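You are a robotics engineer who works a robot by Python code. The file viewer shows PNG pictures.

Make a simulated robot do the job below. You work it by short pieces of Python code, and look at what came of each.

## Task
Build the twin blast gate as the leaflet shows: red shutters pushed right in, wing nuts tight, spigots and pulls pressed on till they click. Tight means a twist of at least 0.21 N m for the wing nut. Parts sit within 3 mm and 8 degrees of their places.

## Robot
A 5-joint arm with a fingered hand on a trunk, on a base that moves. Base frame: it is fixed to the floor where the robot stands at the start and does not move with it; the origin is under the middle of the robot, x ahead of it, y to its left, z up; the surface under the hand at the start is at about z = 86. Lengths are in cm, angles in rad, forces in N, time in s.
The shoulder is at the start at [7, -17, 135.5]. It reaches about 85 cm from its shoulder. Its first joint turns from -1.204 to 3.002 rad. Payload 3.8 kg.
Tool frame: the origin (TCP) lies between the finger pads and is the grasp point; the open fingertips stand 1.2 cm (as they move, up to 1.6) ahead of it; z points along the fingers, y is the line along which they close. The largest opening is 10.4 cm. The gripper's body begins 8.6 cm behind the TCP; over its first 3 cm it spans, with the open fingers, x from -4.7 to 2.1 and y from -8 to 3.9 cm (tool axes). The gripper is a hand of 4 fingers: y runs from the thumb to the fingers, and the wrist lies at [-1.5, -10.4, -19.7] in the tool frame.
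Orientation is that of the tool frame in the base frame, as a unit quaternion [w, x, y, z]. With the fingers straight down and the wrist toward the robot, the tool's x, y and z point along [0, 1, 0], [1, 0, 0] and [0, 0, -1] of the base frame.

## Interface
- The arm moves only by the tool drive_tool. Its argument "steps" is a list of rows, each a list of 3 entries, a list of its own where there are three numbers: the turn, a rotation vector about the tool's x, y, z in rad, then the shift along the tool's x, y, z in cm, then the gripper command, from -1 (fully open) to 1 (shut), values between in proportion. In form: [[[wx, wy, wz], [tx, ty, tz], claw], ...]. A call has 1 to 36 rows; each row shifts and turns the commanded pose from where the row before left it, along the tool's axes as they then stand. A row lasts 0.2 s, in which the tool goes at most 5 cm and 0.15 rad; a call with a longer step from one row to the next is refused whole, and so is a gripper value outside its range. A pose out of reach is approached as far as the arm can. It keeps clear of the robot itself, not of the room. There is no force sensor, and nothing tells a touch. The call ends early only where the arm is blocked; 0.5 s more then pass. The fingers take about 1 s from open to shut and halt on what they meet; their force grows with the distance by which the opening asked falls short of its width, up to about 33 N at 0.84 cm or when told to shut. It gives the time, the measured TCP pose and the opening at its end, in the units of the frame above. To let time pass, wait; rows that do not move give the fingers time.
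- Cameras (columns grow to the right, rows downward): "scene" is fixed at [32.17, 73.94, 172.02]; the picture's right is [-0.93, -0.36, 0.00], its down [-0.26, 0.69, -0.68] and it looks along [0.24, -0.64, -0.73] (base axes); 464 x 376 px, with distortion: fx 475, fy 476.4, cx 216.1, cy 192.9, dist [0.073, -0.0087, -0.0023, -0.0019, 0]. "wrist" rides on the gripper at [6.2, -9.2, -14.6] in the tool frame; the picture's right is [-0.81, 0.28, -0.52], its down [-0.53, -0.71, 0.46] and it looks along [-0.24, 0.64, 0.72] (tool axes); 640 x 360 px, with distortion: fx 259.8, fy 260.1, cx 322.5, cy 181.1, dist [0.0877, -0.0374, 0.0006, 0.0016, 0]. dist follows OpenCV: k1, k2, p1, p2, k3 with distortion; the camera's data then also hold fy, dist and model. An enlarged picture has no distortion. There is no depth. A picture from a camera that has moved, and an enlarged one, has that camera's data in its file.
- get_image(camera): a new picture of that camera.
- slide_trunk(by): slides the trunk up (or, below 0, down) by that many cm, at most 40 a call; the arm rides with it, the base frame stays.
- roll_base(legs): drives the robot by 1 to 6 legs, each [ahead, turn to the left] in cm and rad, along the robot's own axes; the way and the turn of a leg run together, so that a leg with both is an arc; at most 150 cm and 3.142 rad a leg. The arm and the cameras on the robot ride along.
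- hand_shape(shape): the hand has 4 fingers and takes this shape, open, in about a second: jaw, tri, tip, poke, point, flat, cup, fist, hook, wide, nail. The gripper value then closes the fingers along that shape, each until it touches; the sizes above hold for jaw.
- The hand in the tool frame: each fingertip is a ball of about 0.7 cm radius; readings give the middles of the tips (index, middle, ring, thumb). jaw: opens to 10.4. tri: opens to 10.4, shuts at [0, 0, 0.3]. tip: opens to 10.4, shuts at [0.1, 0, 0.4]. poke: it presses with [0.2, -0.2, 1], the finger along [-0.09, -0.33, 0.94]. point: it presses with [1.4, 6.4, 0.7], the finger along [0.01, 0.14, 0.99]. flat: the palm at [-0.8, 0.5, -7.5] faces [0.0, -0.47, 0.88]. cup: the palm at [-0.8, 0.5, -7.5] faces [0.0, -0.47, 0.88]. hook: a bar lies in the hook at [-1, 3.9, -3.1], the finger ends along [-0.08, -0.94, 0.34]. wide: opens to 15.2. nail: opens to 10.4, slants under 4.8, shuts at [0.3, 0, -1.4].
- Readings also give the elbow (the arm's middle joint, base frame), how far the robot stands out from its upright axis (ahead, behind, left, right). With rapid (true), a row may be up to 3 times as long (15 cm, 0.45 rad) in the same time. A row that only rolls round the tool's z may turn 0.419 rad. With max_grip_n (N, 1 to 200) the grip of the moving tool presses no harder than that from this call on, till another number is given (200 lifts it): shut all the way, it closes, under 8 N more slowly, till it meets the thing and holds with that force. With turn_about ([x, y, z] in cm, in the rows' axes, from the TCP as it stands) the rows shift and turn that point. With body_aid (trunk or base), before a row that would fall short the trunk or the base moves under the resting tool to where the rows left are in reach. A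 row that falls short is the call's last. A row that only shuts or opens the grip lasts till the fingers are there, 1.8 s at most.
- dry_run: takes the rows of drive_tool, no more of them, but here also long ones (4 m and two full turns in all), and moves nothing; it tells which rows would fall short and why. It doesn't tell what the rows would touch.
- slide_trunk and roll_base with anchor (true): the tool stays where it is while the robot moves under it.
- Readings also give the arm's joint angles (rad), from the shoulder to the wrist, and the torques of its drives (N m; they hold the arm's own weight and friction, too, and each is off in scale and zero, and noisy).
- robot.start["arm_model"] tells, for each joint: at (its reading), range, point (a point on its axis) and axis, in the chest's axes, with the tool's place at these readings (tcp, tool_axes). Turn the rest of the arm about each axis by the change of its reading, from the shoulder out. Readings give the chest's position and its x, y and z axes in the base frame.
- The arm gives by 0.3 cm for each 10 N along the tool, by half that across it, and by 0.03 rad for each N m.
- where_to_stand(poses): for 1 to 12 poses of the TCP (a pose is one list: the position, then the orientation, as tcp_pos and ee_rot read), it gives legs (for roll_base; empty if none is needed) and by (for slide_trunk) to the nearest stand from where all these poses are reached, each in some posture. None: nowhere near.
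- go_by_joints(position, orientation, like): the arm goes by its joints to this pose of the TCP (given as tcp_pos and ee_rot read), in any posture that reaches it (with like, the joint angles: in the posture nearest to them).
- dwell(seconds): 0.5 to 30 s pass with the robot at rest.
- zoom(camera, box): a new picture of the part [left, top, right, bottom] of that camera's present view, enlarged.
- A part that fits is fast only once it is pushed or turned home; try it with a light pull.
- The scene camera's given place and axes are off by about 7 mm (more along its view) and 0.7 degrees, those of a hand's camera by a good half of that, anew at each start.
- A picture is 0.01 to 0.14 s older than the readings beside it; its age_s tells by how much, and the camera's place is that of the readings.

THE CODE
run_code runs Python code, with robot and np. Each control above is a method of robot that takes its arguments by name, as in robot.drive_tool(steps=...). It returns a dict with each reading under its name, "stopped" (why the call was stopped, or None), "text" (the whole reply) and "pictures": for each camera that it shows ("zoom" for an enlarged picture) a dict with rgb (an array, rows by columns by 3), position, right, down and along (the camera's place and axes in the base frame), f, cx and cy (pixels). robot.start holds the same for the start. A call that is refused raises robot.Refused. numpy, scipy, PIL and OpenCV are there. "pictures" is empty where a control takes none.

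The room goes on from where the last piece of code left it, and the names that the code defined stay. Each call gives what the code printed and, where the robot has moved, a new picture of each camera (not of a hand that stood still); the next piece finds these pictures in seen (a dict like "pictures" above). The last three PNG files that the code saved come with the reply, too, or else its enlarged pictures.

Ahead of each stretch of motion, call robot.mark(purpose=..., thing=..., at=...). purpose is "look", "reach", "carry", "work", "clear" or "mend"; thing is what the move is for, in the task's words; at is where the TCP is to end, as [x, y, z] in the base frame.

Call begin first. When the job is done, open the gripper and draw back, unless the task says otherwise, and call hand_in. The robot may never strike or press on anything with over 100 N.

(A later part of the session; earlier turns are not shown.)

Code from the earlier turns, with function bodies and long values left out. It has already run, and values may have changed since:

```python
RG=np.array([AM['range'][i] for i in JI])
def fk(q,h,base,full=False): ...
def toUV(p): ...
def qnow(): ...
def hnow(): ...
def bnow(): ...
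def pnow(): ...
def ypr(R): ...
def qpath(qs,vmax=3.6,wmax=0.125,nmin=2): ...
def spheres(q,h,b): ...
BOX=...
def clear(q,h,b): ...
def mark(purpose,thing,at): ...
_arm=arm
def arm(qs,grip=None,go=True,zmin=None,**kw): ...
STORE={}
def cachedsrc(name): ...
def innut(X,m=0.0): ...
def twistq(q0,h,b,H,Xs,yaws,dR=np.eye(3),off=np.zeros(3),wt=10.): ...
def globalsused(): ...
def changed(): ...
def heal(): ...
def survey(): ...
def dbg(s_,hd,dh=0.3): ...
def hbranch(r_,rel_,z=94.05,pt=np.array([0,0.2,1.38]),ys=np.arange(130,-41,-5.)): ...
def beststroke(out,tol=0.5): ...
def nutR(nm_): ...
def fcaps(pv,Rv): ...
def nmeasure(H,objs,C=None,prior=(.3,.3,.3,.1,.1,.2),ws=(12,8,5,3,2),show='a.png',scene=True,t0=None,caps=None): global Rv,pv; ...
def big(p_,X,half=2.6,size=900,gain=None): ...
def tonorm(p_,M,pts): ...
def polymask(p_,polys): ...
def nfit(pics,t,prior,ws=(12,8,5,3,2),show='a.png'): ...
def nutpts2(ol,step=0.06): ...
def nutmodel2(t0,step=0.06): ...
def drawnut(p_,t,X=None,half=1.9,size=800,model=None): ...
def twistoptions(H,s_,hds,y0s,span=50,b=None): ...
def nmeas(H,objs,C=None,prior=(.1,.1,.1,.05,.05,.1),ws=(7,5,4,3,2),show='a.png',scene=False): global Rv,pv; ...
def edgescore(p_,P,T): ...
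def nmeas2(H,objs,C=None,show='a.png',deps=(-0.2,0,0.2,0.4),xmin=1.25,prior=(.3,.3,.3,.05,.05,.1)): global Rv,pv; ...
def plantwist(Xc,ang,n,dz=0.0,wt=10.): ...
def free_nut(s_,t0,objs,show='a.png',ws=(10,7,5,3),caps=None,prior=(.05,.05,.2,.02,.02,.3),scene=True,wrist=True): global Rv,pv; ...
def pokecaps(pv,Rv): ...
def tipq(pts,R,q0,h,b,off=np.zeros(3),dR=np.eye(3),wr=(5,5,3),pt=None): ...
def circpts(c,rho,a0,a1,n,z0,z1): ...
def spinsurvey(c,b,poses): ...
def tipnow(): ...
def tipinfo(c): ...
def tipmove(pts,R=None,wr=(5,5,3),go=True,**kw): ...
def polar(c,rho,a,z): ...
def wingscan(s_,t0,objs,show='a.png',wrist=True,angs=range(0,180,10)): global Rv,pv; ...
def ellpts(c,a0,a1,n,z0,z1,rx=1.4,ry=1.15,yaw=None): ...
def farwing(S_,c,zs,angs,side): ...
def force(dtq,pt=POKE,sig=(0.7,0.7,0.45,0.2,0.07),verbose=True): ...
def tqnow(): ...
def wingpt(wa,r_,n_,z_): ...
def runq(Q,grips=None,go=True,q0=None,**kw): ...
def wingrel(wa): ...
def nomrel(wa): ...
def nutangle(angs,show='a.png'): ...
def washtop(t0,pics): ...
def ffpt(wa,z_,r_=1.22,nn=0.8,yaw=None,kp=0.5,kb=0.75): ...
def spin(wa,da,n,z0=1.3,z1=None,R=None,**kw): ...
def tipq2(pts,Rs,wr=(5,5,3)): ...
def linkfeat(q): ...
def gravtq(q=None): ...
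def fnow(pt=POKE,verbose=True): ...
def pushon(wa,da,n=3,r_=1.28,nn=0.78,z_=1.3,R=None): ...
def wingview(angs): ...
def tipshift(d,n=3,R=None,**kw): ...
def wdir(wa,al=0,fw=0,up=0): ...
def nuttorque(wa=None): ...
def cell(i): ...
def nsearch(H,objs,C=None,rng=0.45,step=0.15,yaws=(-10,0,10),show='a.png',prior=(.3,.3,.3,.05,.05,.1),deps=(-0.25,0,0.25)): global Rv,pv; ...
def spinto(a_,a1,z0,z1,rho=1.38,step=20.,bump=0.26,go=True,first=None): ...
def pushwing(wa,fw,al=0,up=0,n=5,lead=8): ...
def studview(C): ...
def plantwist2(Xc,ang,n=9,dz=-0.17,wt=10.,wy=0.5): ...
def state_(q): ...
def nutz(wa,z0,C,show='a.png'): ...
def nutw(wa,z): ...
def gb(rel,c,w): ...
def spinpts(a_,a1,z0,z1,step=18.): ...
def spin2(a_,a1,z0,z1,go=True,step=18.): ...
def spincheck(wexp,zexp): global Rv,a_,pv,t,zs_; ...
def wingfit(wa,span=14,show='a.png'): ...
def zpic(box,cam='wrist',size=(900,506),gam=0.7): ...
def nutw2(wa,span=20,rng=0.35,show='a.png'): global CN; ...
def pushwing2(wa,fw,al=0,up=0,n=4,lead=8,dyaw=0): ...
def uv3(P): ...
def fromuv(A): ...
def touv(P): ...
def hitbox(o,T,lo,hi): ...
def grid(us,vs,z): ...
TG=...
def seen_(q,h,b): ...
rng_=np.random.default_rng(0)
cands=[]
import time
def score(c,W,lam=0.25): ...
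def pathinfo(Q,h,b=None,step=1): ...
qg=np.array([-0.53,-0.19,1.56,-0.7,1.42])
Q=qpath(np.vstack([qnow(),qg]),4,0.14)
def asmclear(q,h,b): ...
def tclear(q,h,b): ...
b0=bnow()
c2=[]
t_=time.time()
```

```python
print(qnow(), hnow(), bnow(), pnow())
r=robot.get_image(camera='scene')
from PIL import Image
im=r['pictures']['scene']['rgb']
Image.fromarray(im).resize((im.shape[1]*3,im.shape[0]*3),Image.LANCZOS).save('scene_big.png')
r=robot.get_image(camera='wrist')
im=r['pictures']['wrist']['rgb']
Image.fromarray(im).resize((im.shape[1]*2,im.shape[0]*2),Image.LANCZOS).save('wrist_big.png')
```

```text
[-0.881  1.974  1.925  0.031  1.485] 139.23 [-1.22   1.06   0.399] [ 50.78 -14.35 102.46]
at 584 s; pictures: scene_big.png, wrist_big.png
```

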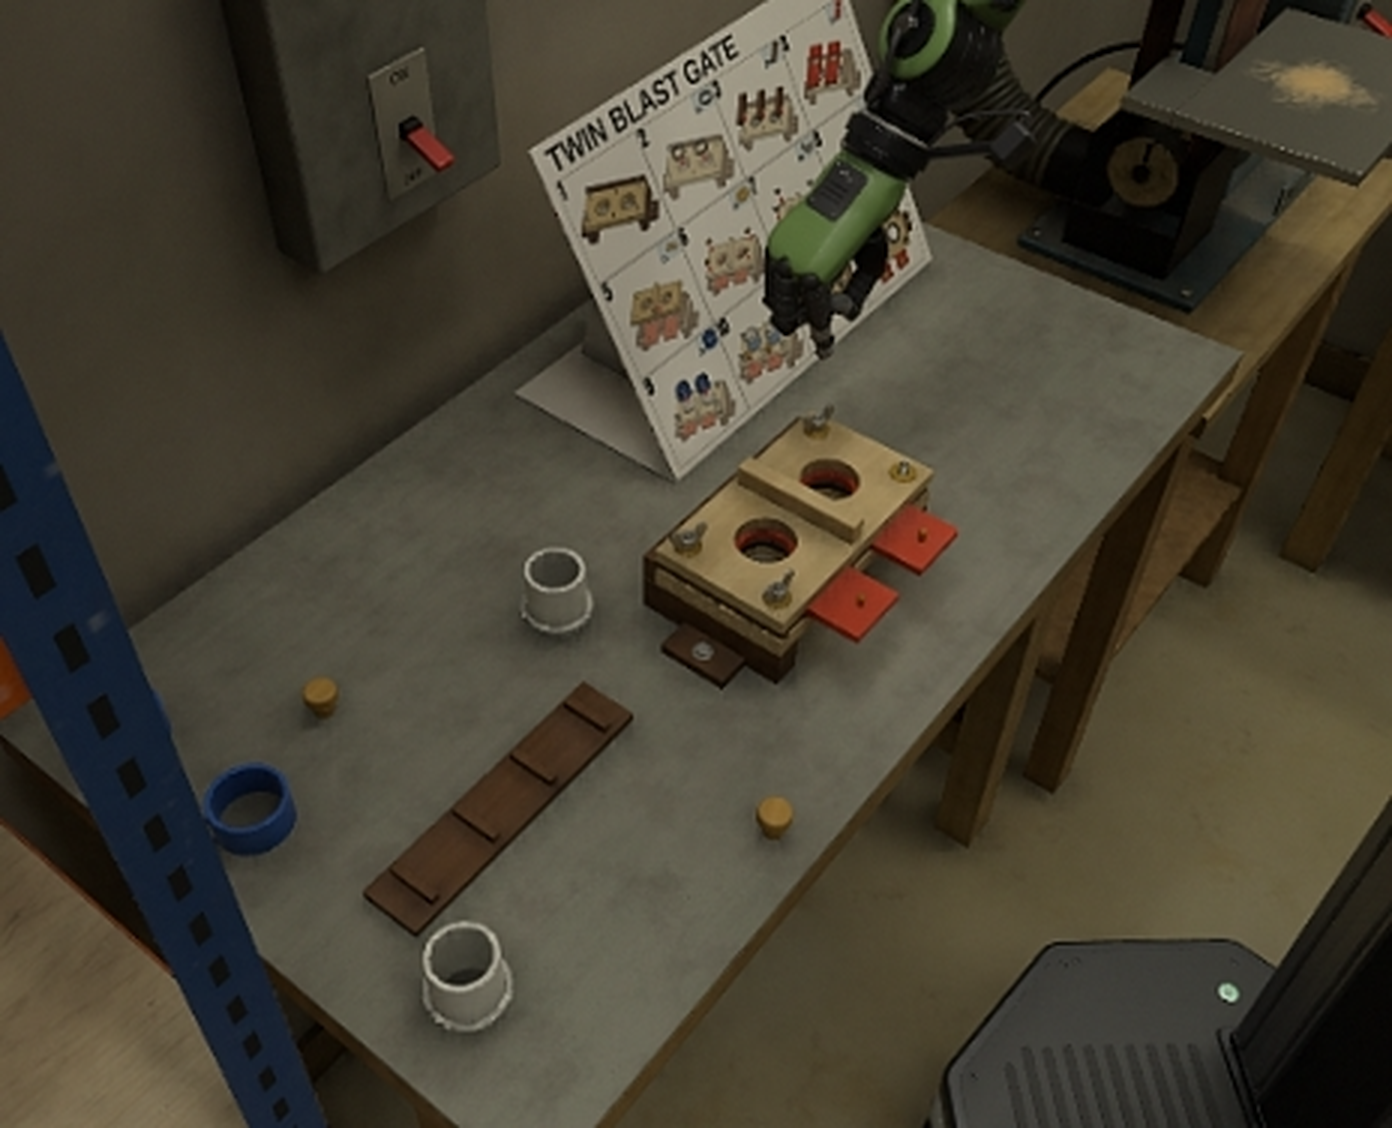

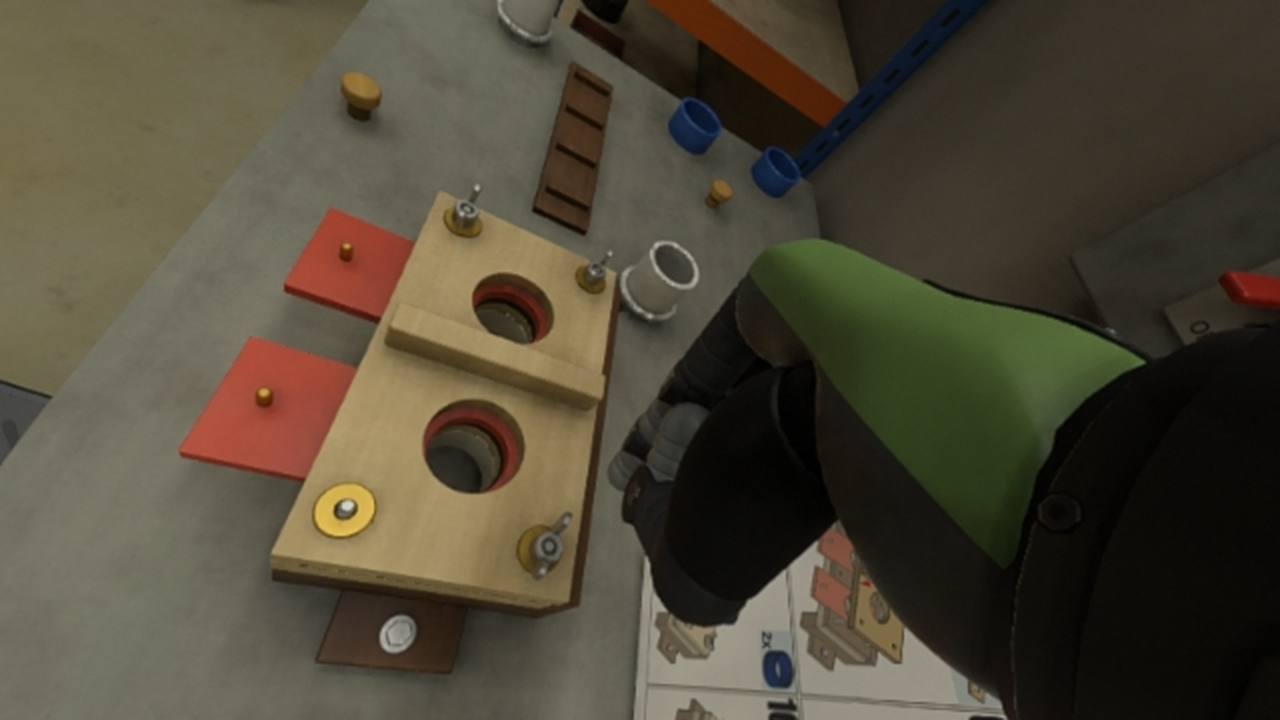

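```python
P=robot.start['pictures']
print(P.keys())
for k in P:
    im=P[k]['rgb']
    s=3 if k=='scene' else 2
    Image.fromarray(im).resize((im.shape[1]*s,im.shape[0]*s),Image.LANCZOS).save('start_%s.png'%k)
print(len(STORE), list(STORE.keys())[:400])
```

```text
dict_keys(['scene', 'wrist'])
56 ['slv1', 'slv2', 'pull1', 'nut1', 'w3', 'w4', 'cover', 'slv1S', 'pull1S', 'nut1S', 'nut2S', 'nut3S', 'coverS', 'w1S', 'w3S', 'cover2', 'nut1b', 'spigBin', 'cover3', 'nut1c', 'pull1c', 'w1c', 'coverS2', 'nut2d', 'nut3d', 'w1d', 'w2d', 'w3d', 'w4d', 'slv1d', 'slv2d', 'nut1e', 'pull1e', 'slv1e', 'slv2e', 'wS', 'nut3f', 'nut2f', 'slv2g', 'slv1g', 'nut1g', 'pull1g', 'nut2h', 'nut3h', 'slv2h', 'slv1h', 'nut1h', 'pull1h', 'nut1i', 'nut2i', 'nut1S2', 'nut2S2', 'nut3S2', 'slv1j', 'slv2j', 'pull1j']
at 584 s; pictures: start_scene.png, start_wrist.png
```

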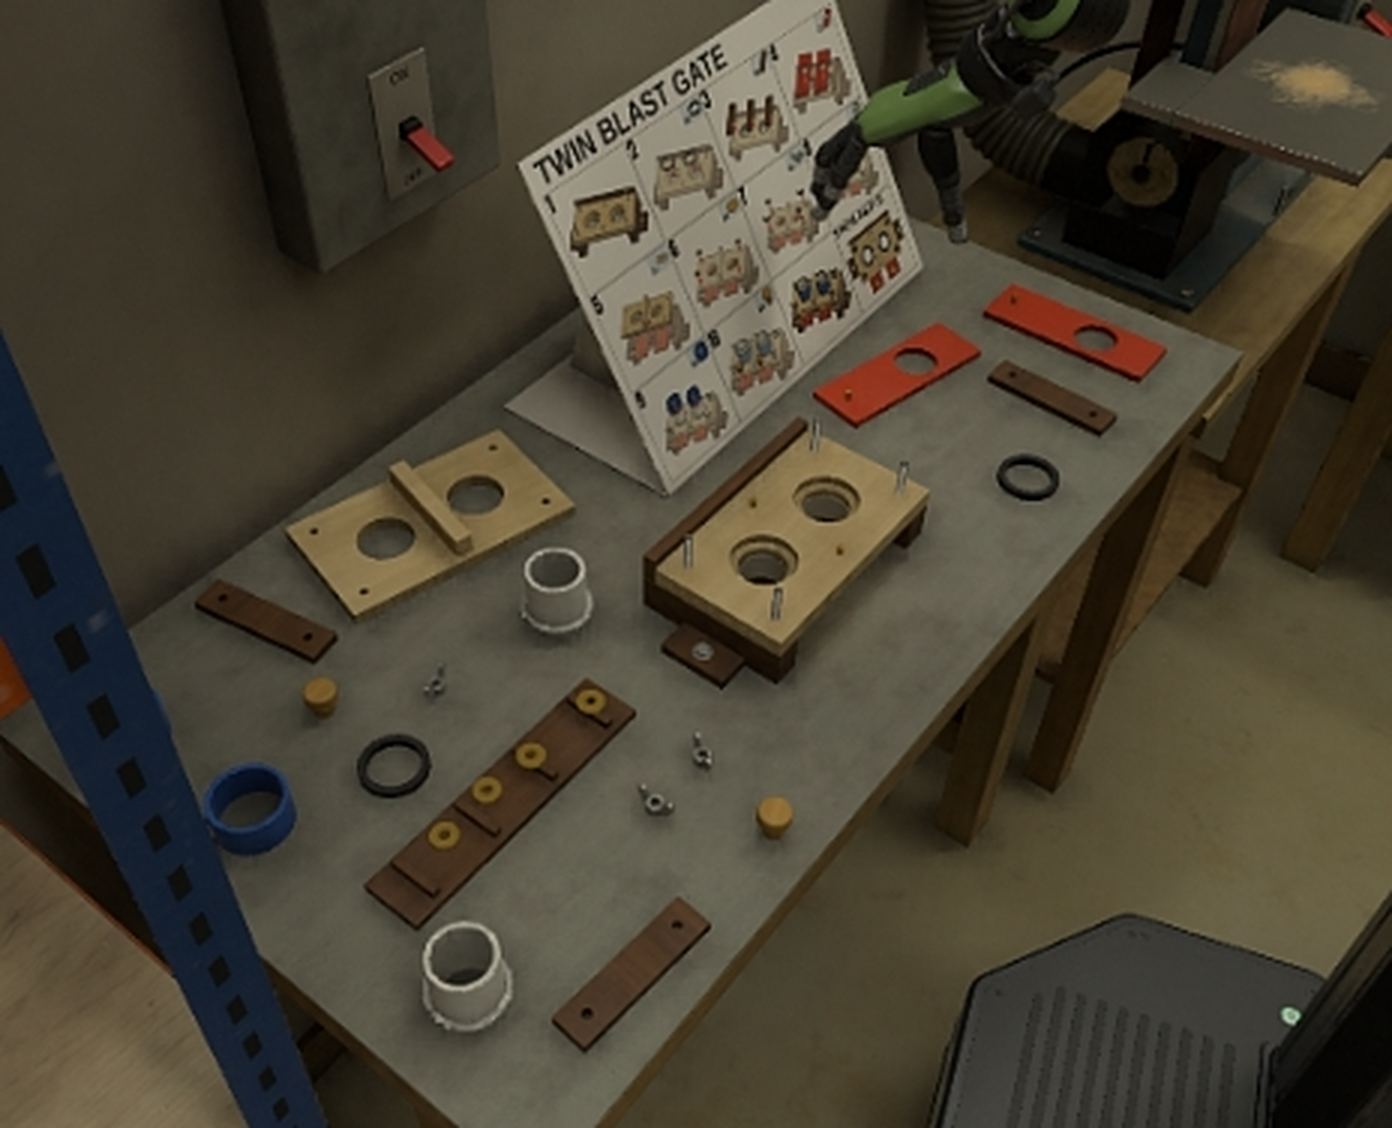

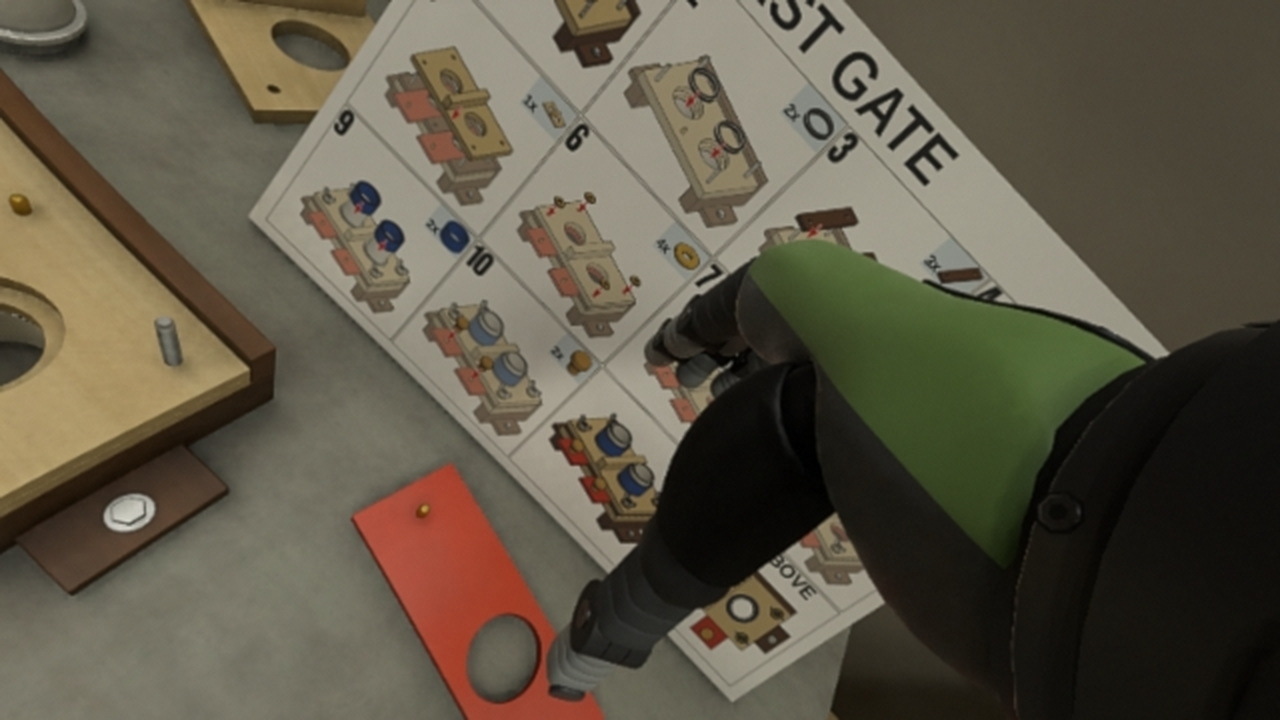

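```python
from PIL import ImageDraw
ks=['slv2','slv2d','slv2e','slv2g','slv2h','slv2j']
W_=Image.new('RGB',(1500,1000))
for i,k in enumerate(ks):
    s=STORE[k]
    if i==0: print(type(s), s.keys() if isinstance(s,dict) else len(s))
    p=s if isinstance(s,dict) else s[0]
    im=p['rgb'].astype(float)
    im=np.clip((im/255)**0.6*255*1.15,0,255).astype(np.uint8)
    I=Image.fromarray(im); I.thumbnail((500,500)); 
    if max(I.size)<500: I=I.resize((int(I.size[0]*500/max(I.size)),int(I.size[1]*500/max(I.size))))
    W_.paste(I,((i%3)*500,(i//3)*500))
    print(k,np.round(p['position'],1),np.round(toUV(np.array(p['position'])[:2]) if False else 0,1),im.shape)
W_.save('a.png')
```

```text
<class 'list'> 1
slv2 [ 74.4   6.8 113. ] 0 (358, 640, 3)
slv2d [ 40.5  17.8 110. ] 0 (358, 640, 3)
slv2e [ 62.2  -0.8 110.7] 0 (358, 640, 3)
slv2g [ 52.2  24.5 112.2] 0 (358, 640, 3)
slv2h [ 56.1  31.9 105.9] 0 (358, 640, 3)
slv2j [ 61.4  21.5 109. ] 0 (358, 640, 3)
at 584 s; pictures: a.png
```

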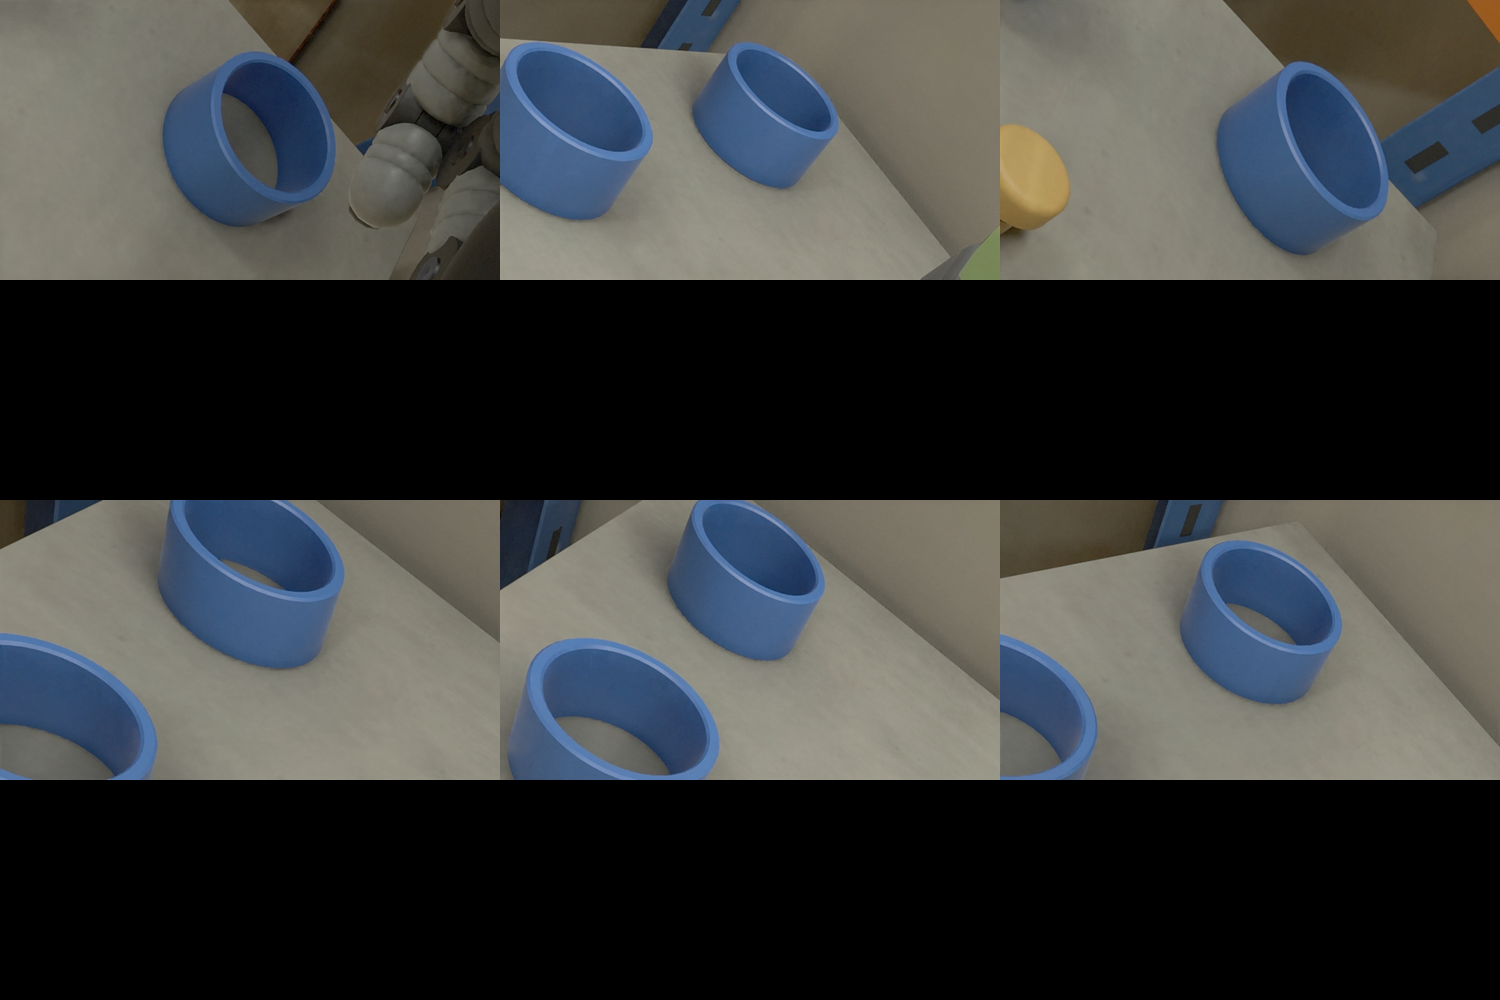

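```python
for n in ['seen_','pathinfo','tclear','zpic','qpath','arm','touv','fromuv','minclear','clear','jline','trunk','roll']:
    try:
        print(cachedsrc(n))
    except Exception as e:
        print(n,'ERR',e)
print({k:np.array(v).shape for k,v in TG.items()})
print(BOX)
```

```text
[(432, "def seen_(q,h,b):\n    p,R=fk(q,h,b);o=p+R@CAMP;ou=touv(o)[0];M=CAMR@R.T;bu=touv(np.r_[b[:2],0])[0];out={}\n    for k,T in TG.items():\n        c=(fromuv(T)-o)@M.T;ok=c[:,2]>1;x=c[:,0]/np.maximum(c[:,2],1e-3);y=c[:,1]/np.maximum(c[:,2],1e-3);r2=x*x+y*y;f=1+0.0877*r2-0.0374*r2*r2\n        px=322.5+259.8*x*f;py=181+260*y*f;ok&=(r2<1.9)&(px>4)&(px<635)&(py>4)&(py<355);ok&=HM[np.clip(py,0,359).astype(int),np.clip(px,0,639).astype(int)]>0\n        for lo,hi in OCC+[([bu[0]-30,bu[1]-30,0],[bu[0]+30,bu[1]+28,25]),([bu[0]-14,bu[1]-14,0],[bu[0]+14,bu[1]+14,160])]: ok&=~hitbox(ou,T,lo,hi)\n        if k=='behind':\n            d=T-ou;s=np.linspace(0.02,0.98,40);X=ou+d[:,None]*s[None,:,None];zz=X[...,2]-85.8\n            ok&=~((X[...,0]<9.5)&(X[...,0]>-32)&(zz<27)&(X[...,1]>30.8+0.565*zz)&(X[...,1]<47)).any(1)\n        out[k]=ok\n    return out,ou")]
[(434, "def pathinfo(Q,h,b=None,step=1):\n    b=bnow() if b is None else b\n    for q in Q[::step]:\n        p_,R_=fk(q,h,b);c=clear(q,h,b);k=min(c,key=c.get);s,ou=seen_(q,h,b);sp_,rad=spheres(q,h,b);A=touv(sp_)\n        da=min(np.linalg.norm(np.maximum(np.maximum(np.array([0,5,85])-a,a-np.array([23,24,95.2])),0))-r for a,r in zip(A,rad))\n        print(q.round(2),'tcp',touv(p_)[0].round(0),'cam',ou.round(0),ypr(R_).round(0),'%s %.1f asm %.1f'%(k,c[k],da),{k:round(float(v.mean()),1) for k,v in s.items()})")]
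[(435, 'def tclear(q,h,b):\n    c=clear(q,h,b);p_,R_=fk(q,h,b);P=touv(np.array([p_+R_@x for x in ([0,0,1.],[0,4,-3.],[-4,3,-4.],[-4,-5,-8.])]))\n    tb=min(np.linalg.norm(np.maximum(np.maximum(np.array([-38.4,0,72])-a,a-np.array([62,54,85.9])),0)) for a in P)\n    return min(min(c.values()),tb-1,asmclear(q,h,b))')]
[(420, "def zpic(box,cam='wrist',size=(900,506),gam=0.7):\n    z_=robot.zoom(camera=cam,box=box)['pictures']['zoom']['rgb'].astype(float);z_=np.clip(255*(z_/np.percentile(z_,98))**gam,0,255).astype('uint8');return cv2.resize(z_,size)")]
[]
[(72, "def arm(qs,grip=None,go=True,zmin=None,**kw):\n    if go:\n        Q=qpath(np.vstack([qnow(),np.atleast_2d(qs)]),1.5,0.06);m,who=minclear([(q,hnow(),bnow()) for q in Q])\n        m0=minclear([(qnow(),hnow(),bnow())])[0]\n        assert m>=min(MINC[0],m0-0.3),('arm clearance',m,who)\n        zs=[fk(q,hnow(),bnow())[0][2] for q in Q]\n        assert min(zs)>=(min(zs[0],zs[-1])-1.0 if zmin is None else zmin),('arm dips',min(zs),zs[0],zs[-1])\n    return _arm(qs,grip,go,**kw)")]
[(432, 'def touv(P): P=np.atleast_2d(P);d=P[:,:2]-U0;return np.c_[d@UE,d@VE,P[:,2]]')]
[(432, 'def fromuv(A): A=np.atleast_2d(A);return np.c_[U0+A[:,:1]*UE+A[:,1:2]*VE,A[:,2]]')]
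[(72, "def minclear(states):\n    m=99;who=None\n    for s in states:\n        c=clear(*s);c.pop('table');k=min(c,key=c.get)\n        if c[k]<m: m,who=c[k],k\n    return m,who")]
[]
[(127, 'def jline(q1,q0=None,b=None,n=20,bulge=(0,0,0),wz=0.3,wq=6.0,zf=None):\n    """joint line from q0 to q1 whose TCP is drawn to the straight line (plus bulge*sin), tilt left free"""\n    q0=qnow() if q0 is None else np.array(q0);b=bnow() if b is None else b;h=130.;p0=fk(q0,h,b)[0];p1=fk(q1,h,b)[0];out=[]\n    for s in np.linspace(0,1,n+1)[1:]:\n        qn=q0*(1-s)+q1*s;pt=p0*(1-s)+p1*s+np.array(bulge)*np.sin(np.pi*s)\n        if zf is not None: pt[2]=p0[2]+(p1[2]-p0[2])*zf(s)\n        q=qn.copy();Wp=np.array([1,1,wz])\n        for _ in range(8):\n            p,R,pts,axs=fk(q,h,b,True);J=np.cross(axs,p-pts).T\n            q=q+np.linalg.lstsq(np.vstack([J*Wp[:,None],wq*np.eye(5)]),np.r_[(pt-p)*Wp,wq*(qn-q)],rcond=None)[0]\n        out.append(q)\n    return np.array(out)')]
[(72, "def trunk(by):\n    m,who=minclear([(qnow(),hnow()+by*t,bnow()) for t in np.linspace(0.2,1,6)]);m0=minclear([(qnow(),hnow(),bnow())])[0]\n    assert m>=min(MINC[0],m0-0.3),('trunk clearance',m,who)\n    return upd(robot.slide_trunk(by=float(by)))")]
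[(72, "def roll(legs,go=True):\n    B=legpath(bnow(),legs,16);m,who=minclear([(qnow(),hnow(),b) for b in B])\n    if m<MINC[0] or not all(toUV(b)[1]<-24.5 for b in B) or not go:\n        print('roll clearance',m,who,max(toUV(b)[1] for b in B));assert not go;return\n    return upd(robot.roll_base(legs=[[float(a),float(b)] for a,b in legs]))")]
{'underT_L': (72, 3), 'underT_R': (81, 3), 'gap': (42, 3), 'asm': (24, 3), 'shelf': (50, 3), 'behind': (33, 3)}
{'table': ([-38.4, 0, 80], [62, 54, 85.8]), 'wall': ([-200, 56, 0], [200, 90, 250]), 'swbox': ([7.2, 51, 108], [26.9, 60, 150]), 'lever': ([15.8, 46.2, 113.5], [18.2, 51, 117.5]), 'upright': ([66.5, 7, 0], [140, 60, 220]), 'sandtab': ([-85, -3, 80], [-49, 24, 100.5]), 'sandbelt': ([-85, 12, 80], [-50, 32, 140])}
at 584 s; pictures: none, as the robot has not moved
```

```python
q0_=qnow()
def showpath(W,h):
    Q=qpath(np.vstack(W),4,0.14)
    print(len(Q),'min tclear',round(min(tclear(q,h,bnow()) for q in Q),1))
    pathinfo(Q,h,step=2)
    return Q
Qa=showpath([q0_,[-1.05,0.47,1.35,0.91,1.06],[-0.86,0.24,1.04,0.53,2.32]],hnow())
```

```text
25 min tclear 1.0
[-0.88  1.97  1.92  0.03  1.48] tcp [  4.  21. 102.] cam [ -4.  13. 117.] [58.  1.  0.] leaflet 13.9 asm 35.3 {'underT_L': 0.0, 'underT_R': 0.0, 'gap': 0.0, 'asm': 0.0, 'shelf': 0.0, 'behind': 0.0}
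[-0.91  1.81  1.88  0.15  1.4 ] tcp [  1.  19. 100.] cam [ -7.  12. 115.] [57. -2.  6.] leaflet 14.4 asm 36.7 {'underT_L': 0.0, 'underT_R': 0.0, 'gap': 0.0, 'asm': 0.0, 'shelf': 0.0, 'behind': 0.0}
[-0.96  1.52  1.79  0.36  1.26] tcp [-3. 14. 96.] cam [-14.   8. 110.] [53. -8. 16.] sandbelt 12.8 asm 39.7 {'underT_L': 0.0, 'underT_R': 0.0, 'gap': 0.0, 'asm': 0.0, 'shelf': 0.0, 'behind': 0.0}
[-1.    1.22  1.69  0.56  1.16] tcp [-7.  8. 93.] cam [-19.   2. 106.] [ 43. -15.  25.] table 9.8 asm 42.5 {'underT_L': 0.0, 'underT_R': 0.0, 'gap': 0.0, 'asm': 0.1, 'shelf': 0.0, 'behind': 0.0}
[-1.03  0.93  1.58  0.73  1.1 ] tcp [-10.   1.  90.] cam [-22.  -6. 102.] [ 30. -19.  34.] table 5.7 asm 44.6 {'underT_L': 0.2, 'underT_R': 0.0, 'gap': 0.3, 'asm': 0.2, 'shelf': 0.0, 'behind': 0.0}
[-1.04  0.65  1.47  0.86  1.07] tcp [-12.  -6.  87.] cam [-24. -14.  98.] [ 14. -19.  41.] table 3.8 asm 45.7 {'underT_L': 0.5, 'underT_R': 0.1, 'gap': 0.7, 'asm': 1.0, 'shelf': 0.2, 'behind': 0.0}
[-1.05  0.44  1.32  0.91  1.07] tcp [-14. -12.  84.] cam [-24. -22.  96.] [  2. -13.  44.] table 5.7 asm 47.6 {'underT_L': 0.5, 'underT_R': 0.3, 'gap': 0.9, 'asm': 1.0, 'shelf': 0.4, 'behind': 0.0}
[-1.02  0.36  1.24  0.87  1.25] tcp [-15. -14.  81.] cam [-23. -23.  95.] [-9. -3. 49.] table 7.9 asm 49.0 {'underT_L': 0.5, 'underT_R': 0.2, 'gap': 0.9, 'asm': 1.0, 'shelf': 0.5, 'behind': 0.0}
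[-0.99  0.31  1.18  0.82  1.46] tcp [-15. -15.  79.] cam [-23. -23.  94.] [-19.   7.  54.] table 9.2 asm 49.9 {'underT_L': 0.5, 'underT_R': 0.0, 'gap': 0.9, 'asm': 1.0, 'shelf': 0.6, 'behind': 0.0}
[-0.96  0.27  1.14  0.75  1.69] tcp [-15. -15.  78.] cam [-23. -21.  93.] [-28.  17.  56.] table 10.1 asm 50.3 {'underT_L': 0.7, 'underT_R': 0.0, 'gap': 1.0, 'asm': 0.9, 'shelf': 0.6, 'behind': 0.0}
[-0.92  0.25  1.1   0.68  1.93] tcp [-15. -15.  76.] cam [-23. -20.  92.] [-38.  27.  57.] table 11.0 asm 50.0 {'underT_L': 0.8, 'underT_R': 0.4, 'gap': 1.0, 'asm': 0.8, 'shelf': 0.6, 'behind': 0.0}
[-0.88  0.24  1.06  0.59  2.18] tcp [-15. -14.  74.] cam [-23. -18.  90.] [-51.  37.  54.] table 12.2 asm 50.1 {'underT_L': 0.9, 'underT_R': 0.7, 'gap': 1.0, 'asm': 0.0, 'shelf': 0.6, 'behind': 0.0}
[-0.86  0.24  1.04  0.53  2.32] tcp [-16. -13.  73.] cam [-24. -16.  89.] [-59.  42.  51.] table 12.8 asm 50.4 {'underT_L': 0.9, 'underT_R': 0.8, 'gap': 1.0, 'asm': 0.0, 'shelf': 0.7, 'behind': 0.0}
at 584 s; pictures: none, as the robot has not moved
```

```python
h_=hnow()
best=[]
qv=np.array([-1.05,0.40,1.35,0.91,1.06])
for a in [0.5,0.7,0.9]:
  for e in [1.6,1.7,1.8,1.9]:
    for w in [0.6,0.8,1.0]:
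        W=[q0_,[-1.03,a,e,w,1.1],qv]
        Q=qpath(np.vstack(W),4,0.14)
        best.append((round(min(tclear(q,h_,bnow()) for q in Q),1),len(Q),a,e,w))
best.sort(reverse=True);print(best[:12])
print(cachedsrc('_arm'))
```

```text
[(np.float64(4.0), 17, 0.9, 1.7, 1.0), (np.float64(3.9), 18, 0.9, 1.8, 1.0), (np.float64(3.9), 17, 0.7, 1.6, 1.0), (np.float64(3.8), 20, 0.9, 1.9, 1.0), (np.float64(3.6), 18, 0.7, 1.7, 1.0), (np.float64(3.6), 16, 0.9, 1.6, 1.0), (np.float64(3.4), 19, 0.7, 1.8, 1.0), (np.float64(3.4), 18, 0.5, 1.6, 1.0), (np.float64(3.3), 20, 0.7, 1.9, 1.0), (np.float64(2.9), 19, 0.5, 1.7, 1.0), (np.float64(2.7), 20, 0.5, 1.8, 1.0), (np.float64(2.5), 21, 0.5, 1.9, 1.0)]
[]
at 584 s; pictures: none, as the robot has not moved
```

```python
Q=qpath(np.vstack([q0_,[-1.03,0.9,1.7,1.0,1.1],qv]),4,0.14)
for q in Q:
    c=clear(q,h_,bnow());print(q.round(2),round(tclear(q,h_,bnow()),1),round(asmclear(q,h_,bnow()),1),{k:round(v,1) for k,v in c.items() if v<12},touv(fk(q,h_,bnow())[0])[0].round(0))
import inspect
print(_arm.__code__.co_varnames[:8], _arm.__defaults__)
```

```text
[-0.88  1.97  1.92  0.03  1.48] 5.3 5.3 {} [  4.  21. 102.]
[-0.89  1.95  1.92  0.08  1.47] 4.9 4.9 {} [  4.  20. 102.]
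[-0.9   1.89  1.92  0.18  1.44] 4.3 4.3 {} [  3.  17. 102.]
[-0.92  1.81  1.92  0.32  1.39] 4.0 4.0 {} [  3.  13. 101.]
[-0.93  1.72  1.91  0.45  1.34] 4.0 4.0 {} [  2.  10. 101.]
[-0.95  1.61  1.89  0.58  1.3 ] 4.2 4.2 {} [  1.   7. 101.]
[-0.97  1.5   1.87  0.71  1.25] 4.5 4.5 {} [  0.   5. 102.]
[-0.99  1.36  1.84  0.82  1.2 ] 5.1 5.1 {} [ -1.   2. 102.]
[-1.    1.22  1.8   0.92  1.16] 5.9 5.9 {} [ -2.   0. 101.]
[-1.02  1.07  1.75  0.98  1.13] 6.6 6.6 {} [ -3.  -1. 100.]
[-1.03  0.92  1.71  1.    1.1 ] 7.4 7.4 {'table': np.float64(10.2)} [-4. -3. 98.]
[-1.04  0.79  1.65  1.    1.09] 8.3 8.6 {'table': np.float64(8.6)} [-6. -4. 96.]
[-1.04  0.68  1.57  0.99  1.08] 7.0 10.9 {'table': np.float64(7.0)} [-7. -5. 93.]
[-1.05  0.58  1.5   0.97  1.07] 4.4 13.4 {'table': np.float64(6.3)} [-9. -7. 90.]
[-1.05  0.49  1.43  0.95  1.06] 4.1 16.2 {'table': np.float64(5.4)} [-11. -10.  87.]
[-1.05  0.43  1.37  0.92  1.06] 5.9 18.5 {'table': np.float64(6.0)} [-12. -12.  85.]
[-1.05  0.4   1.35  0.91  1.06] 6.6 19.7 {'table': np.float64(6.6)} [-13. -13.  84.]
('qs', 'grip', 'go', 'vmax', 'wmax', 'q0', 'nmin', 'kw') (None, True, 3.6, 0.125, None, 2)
at 584 s; pictures: none, as the robot has not moved
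```

```python
mark('look','fourth wing nut',fk(qv,h_,bnow())[0])
r=arm(qpath(np.vstack([qnow(),[-1.03,0.9,1.7,1.0,1.1],qv]),2,0.07)[1:],zmin=80)
print(r['stopped'],qnow(),hnow(),pnow())
```

```text
None [-1.052  0.398  1.347  0.913  1.059] 139.47 [ 13.55 -19.62  84.24]
at 588 s; pictures: scene, wrist
```

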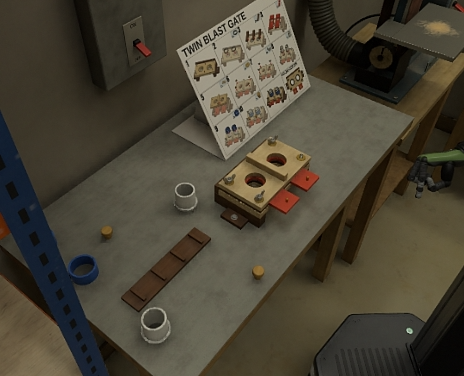

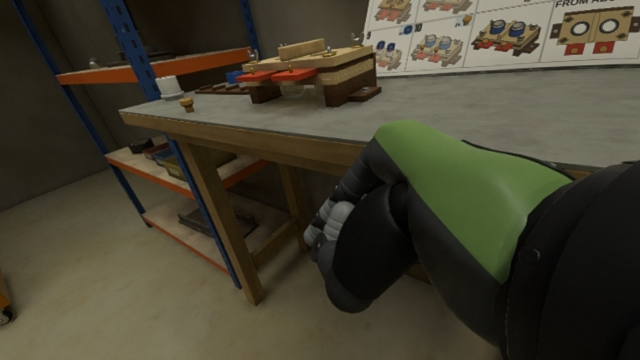

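```python
def grid(boxes,name,cam='wrist',gam=0.7,size=(800,450),cols=2):
    ims=[zpic(b,cam,size,gam) for b in boxes]
    while len(ims)%cols: ims.append(np.zeros_like(ims[0]))
    Image.fromarray(np.vstack([np.hstack(ims[i:i+cols]) for i in range(0,len(ims),cols)])).save(name)
grid([[235,50,342,110],[300,55,407,115],[150,60,257,120],[370,60,530,150]],'a.png')
grid([[215,190,335,258],[215,245,335,313],[130,190,250,258],[230,290,354,360]],'b.png')
grid([[0,150,200,263],[0,240,213,360],[100,240,313,360],[320,250,515,360]],'c.png')
```

```text
at 588 s; pictures: a.png, b.png, c.png
```

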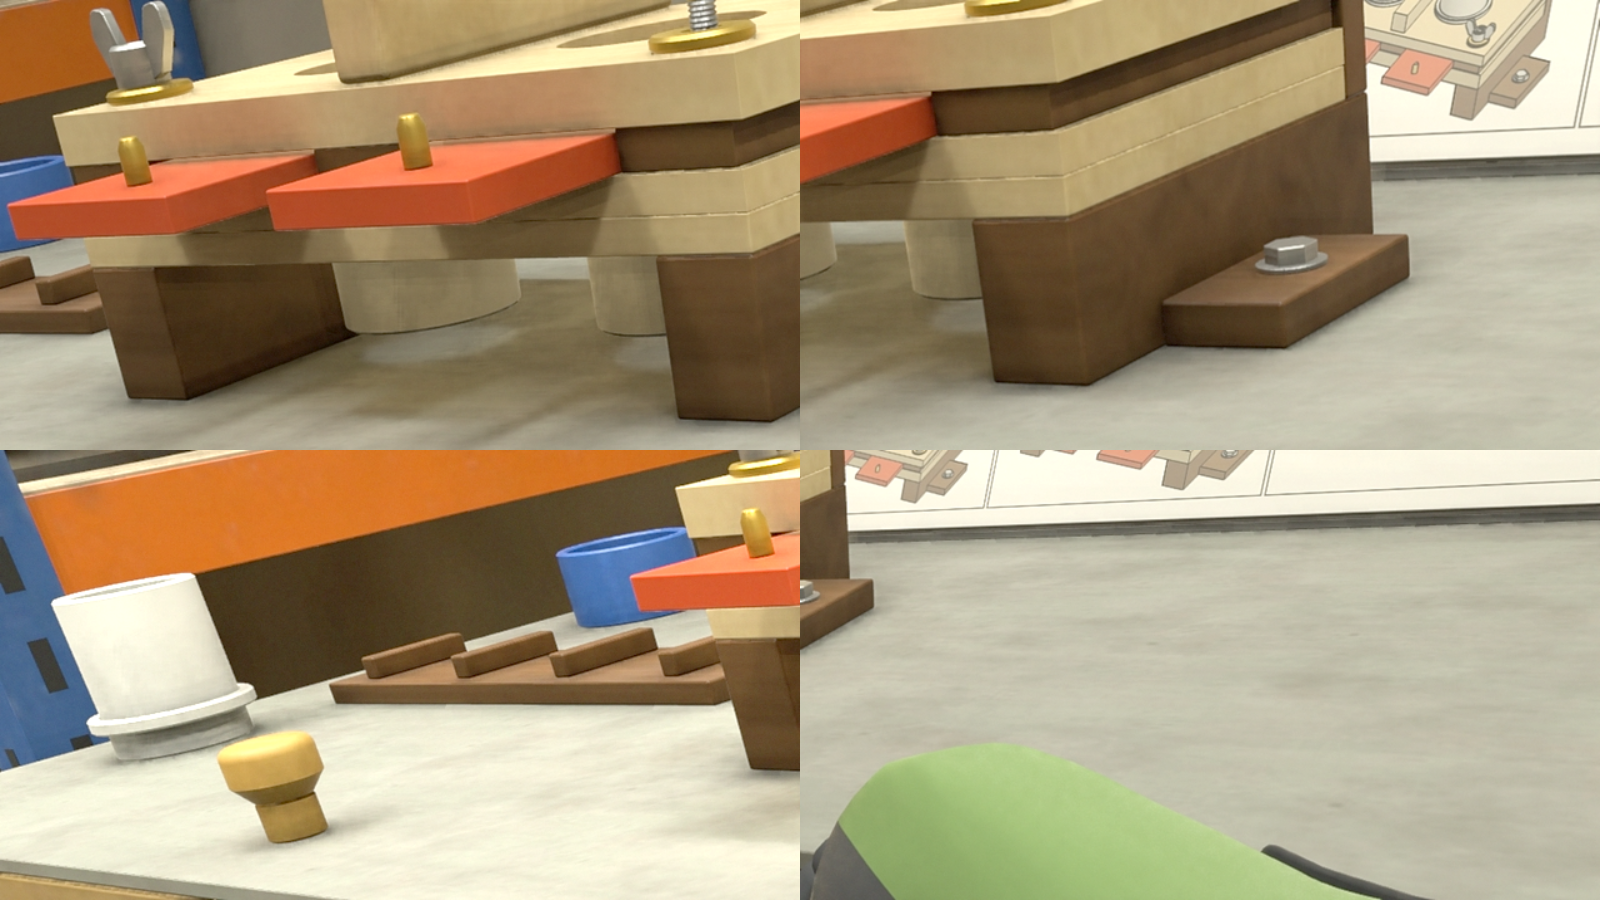

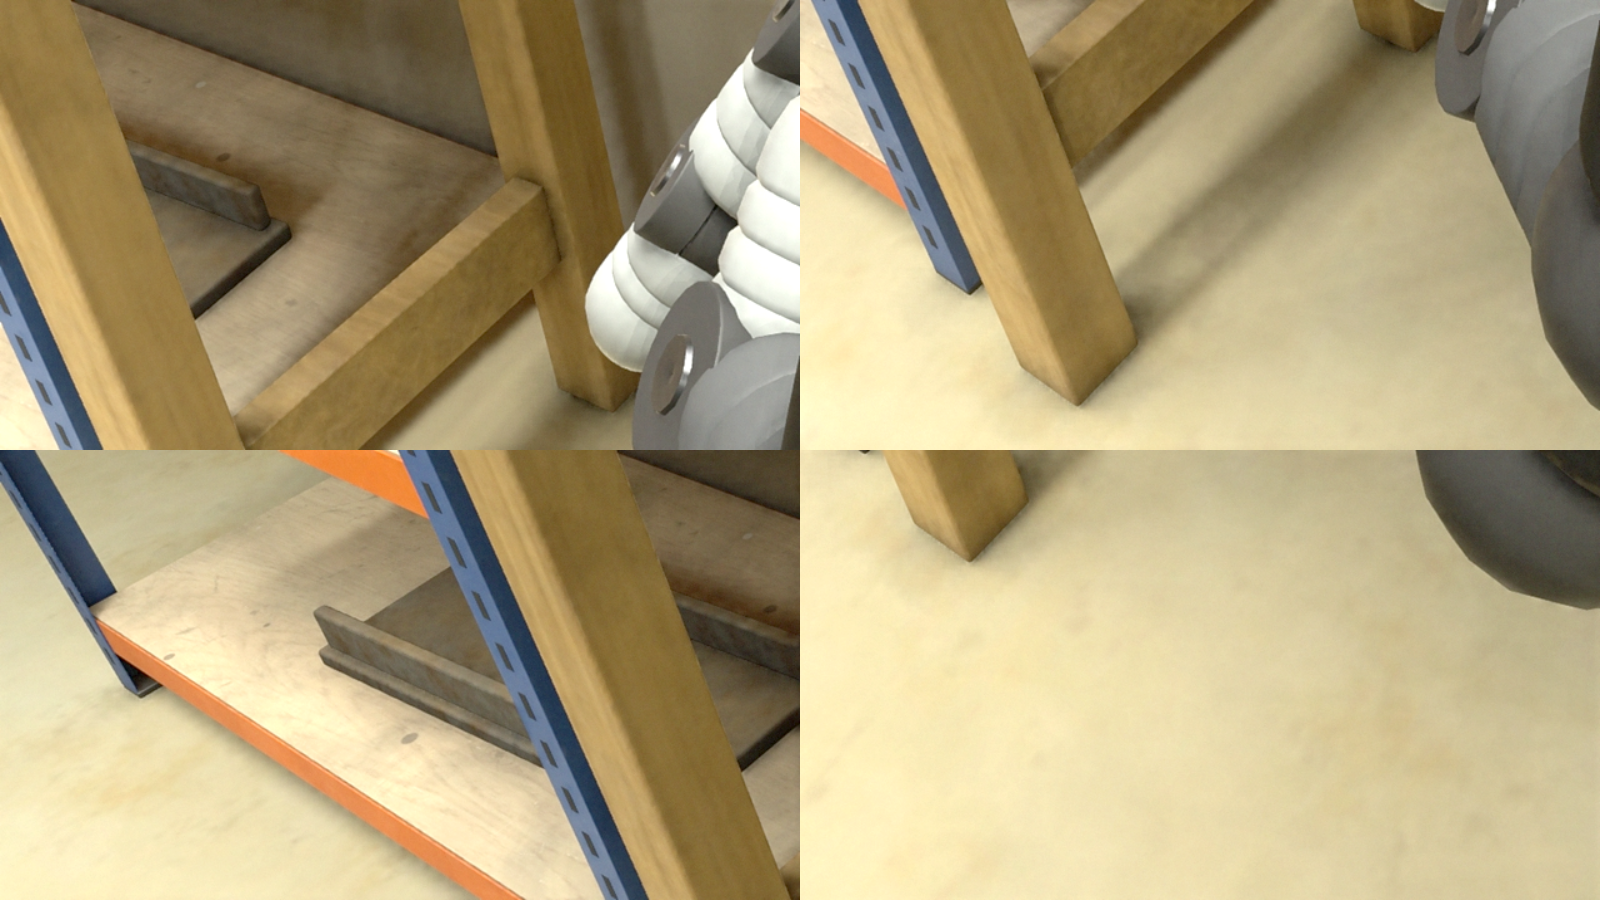

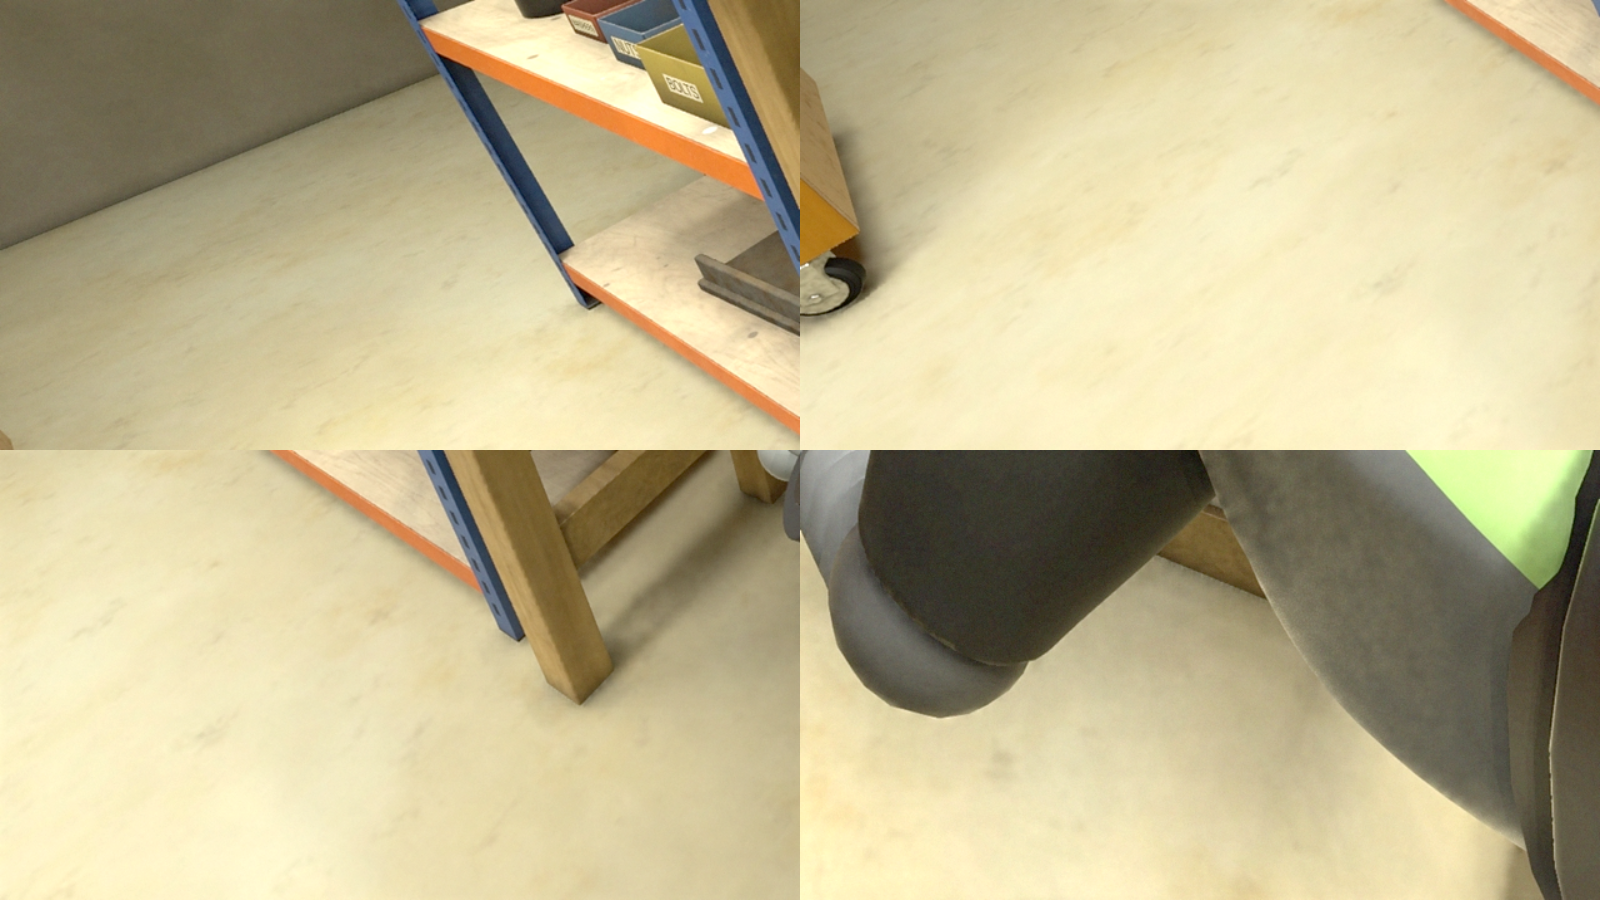

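```python
grid([[535,0,640,59],[465,0,572,60],[400,15,507,75],[150,65,230,110]],'a.png')
grid([[165,85,225,119],[235,50,295,84],[290,35,370,80],[50,30,210,120]],'b.png')
grid([[100,125,207,185],[160,130,267,190],[200,140,320,208],[90,0,330,135]],'c.png')
SIDE={k:robot.zoom(camera='wrist',box=b)['pictures']['zoom'] for k,b in dict(spig=[130,60,237,120],pins=[230,40,337,100],asm=[225,25,395,121]).items()}
```

```text
at 588 s; pictures: a.png, b.png, c.png
```

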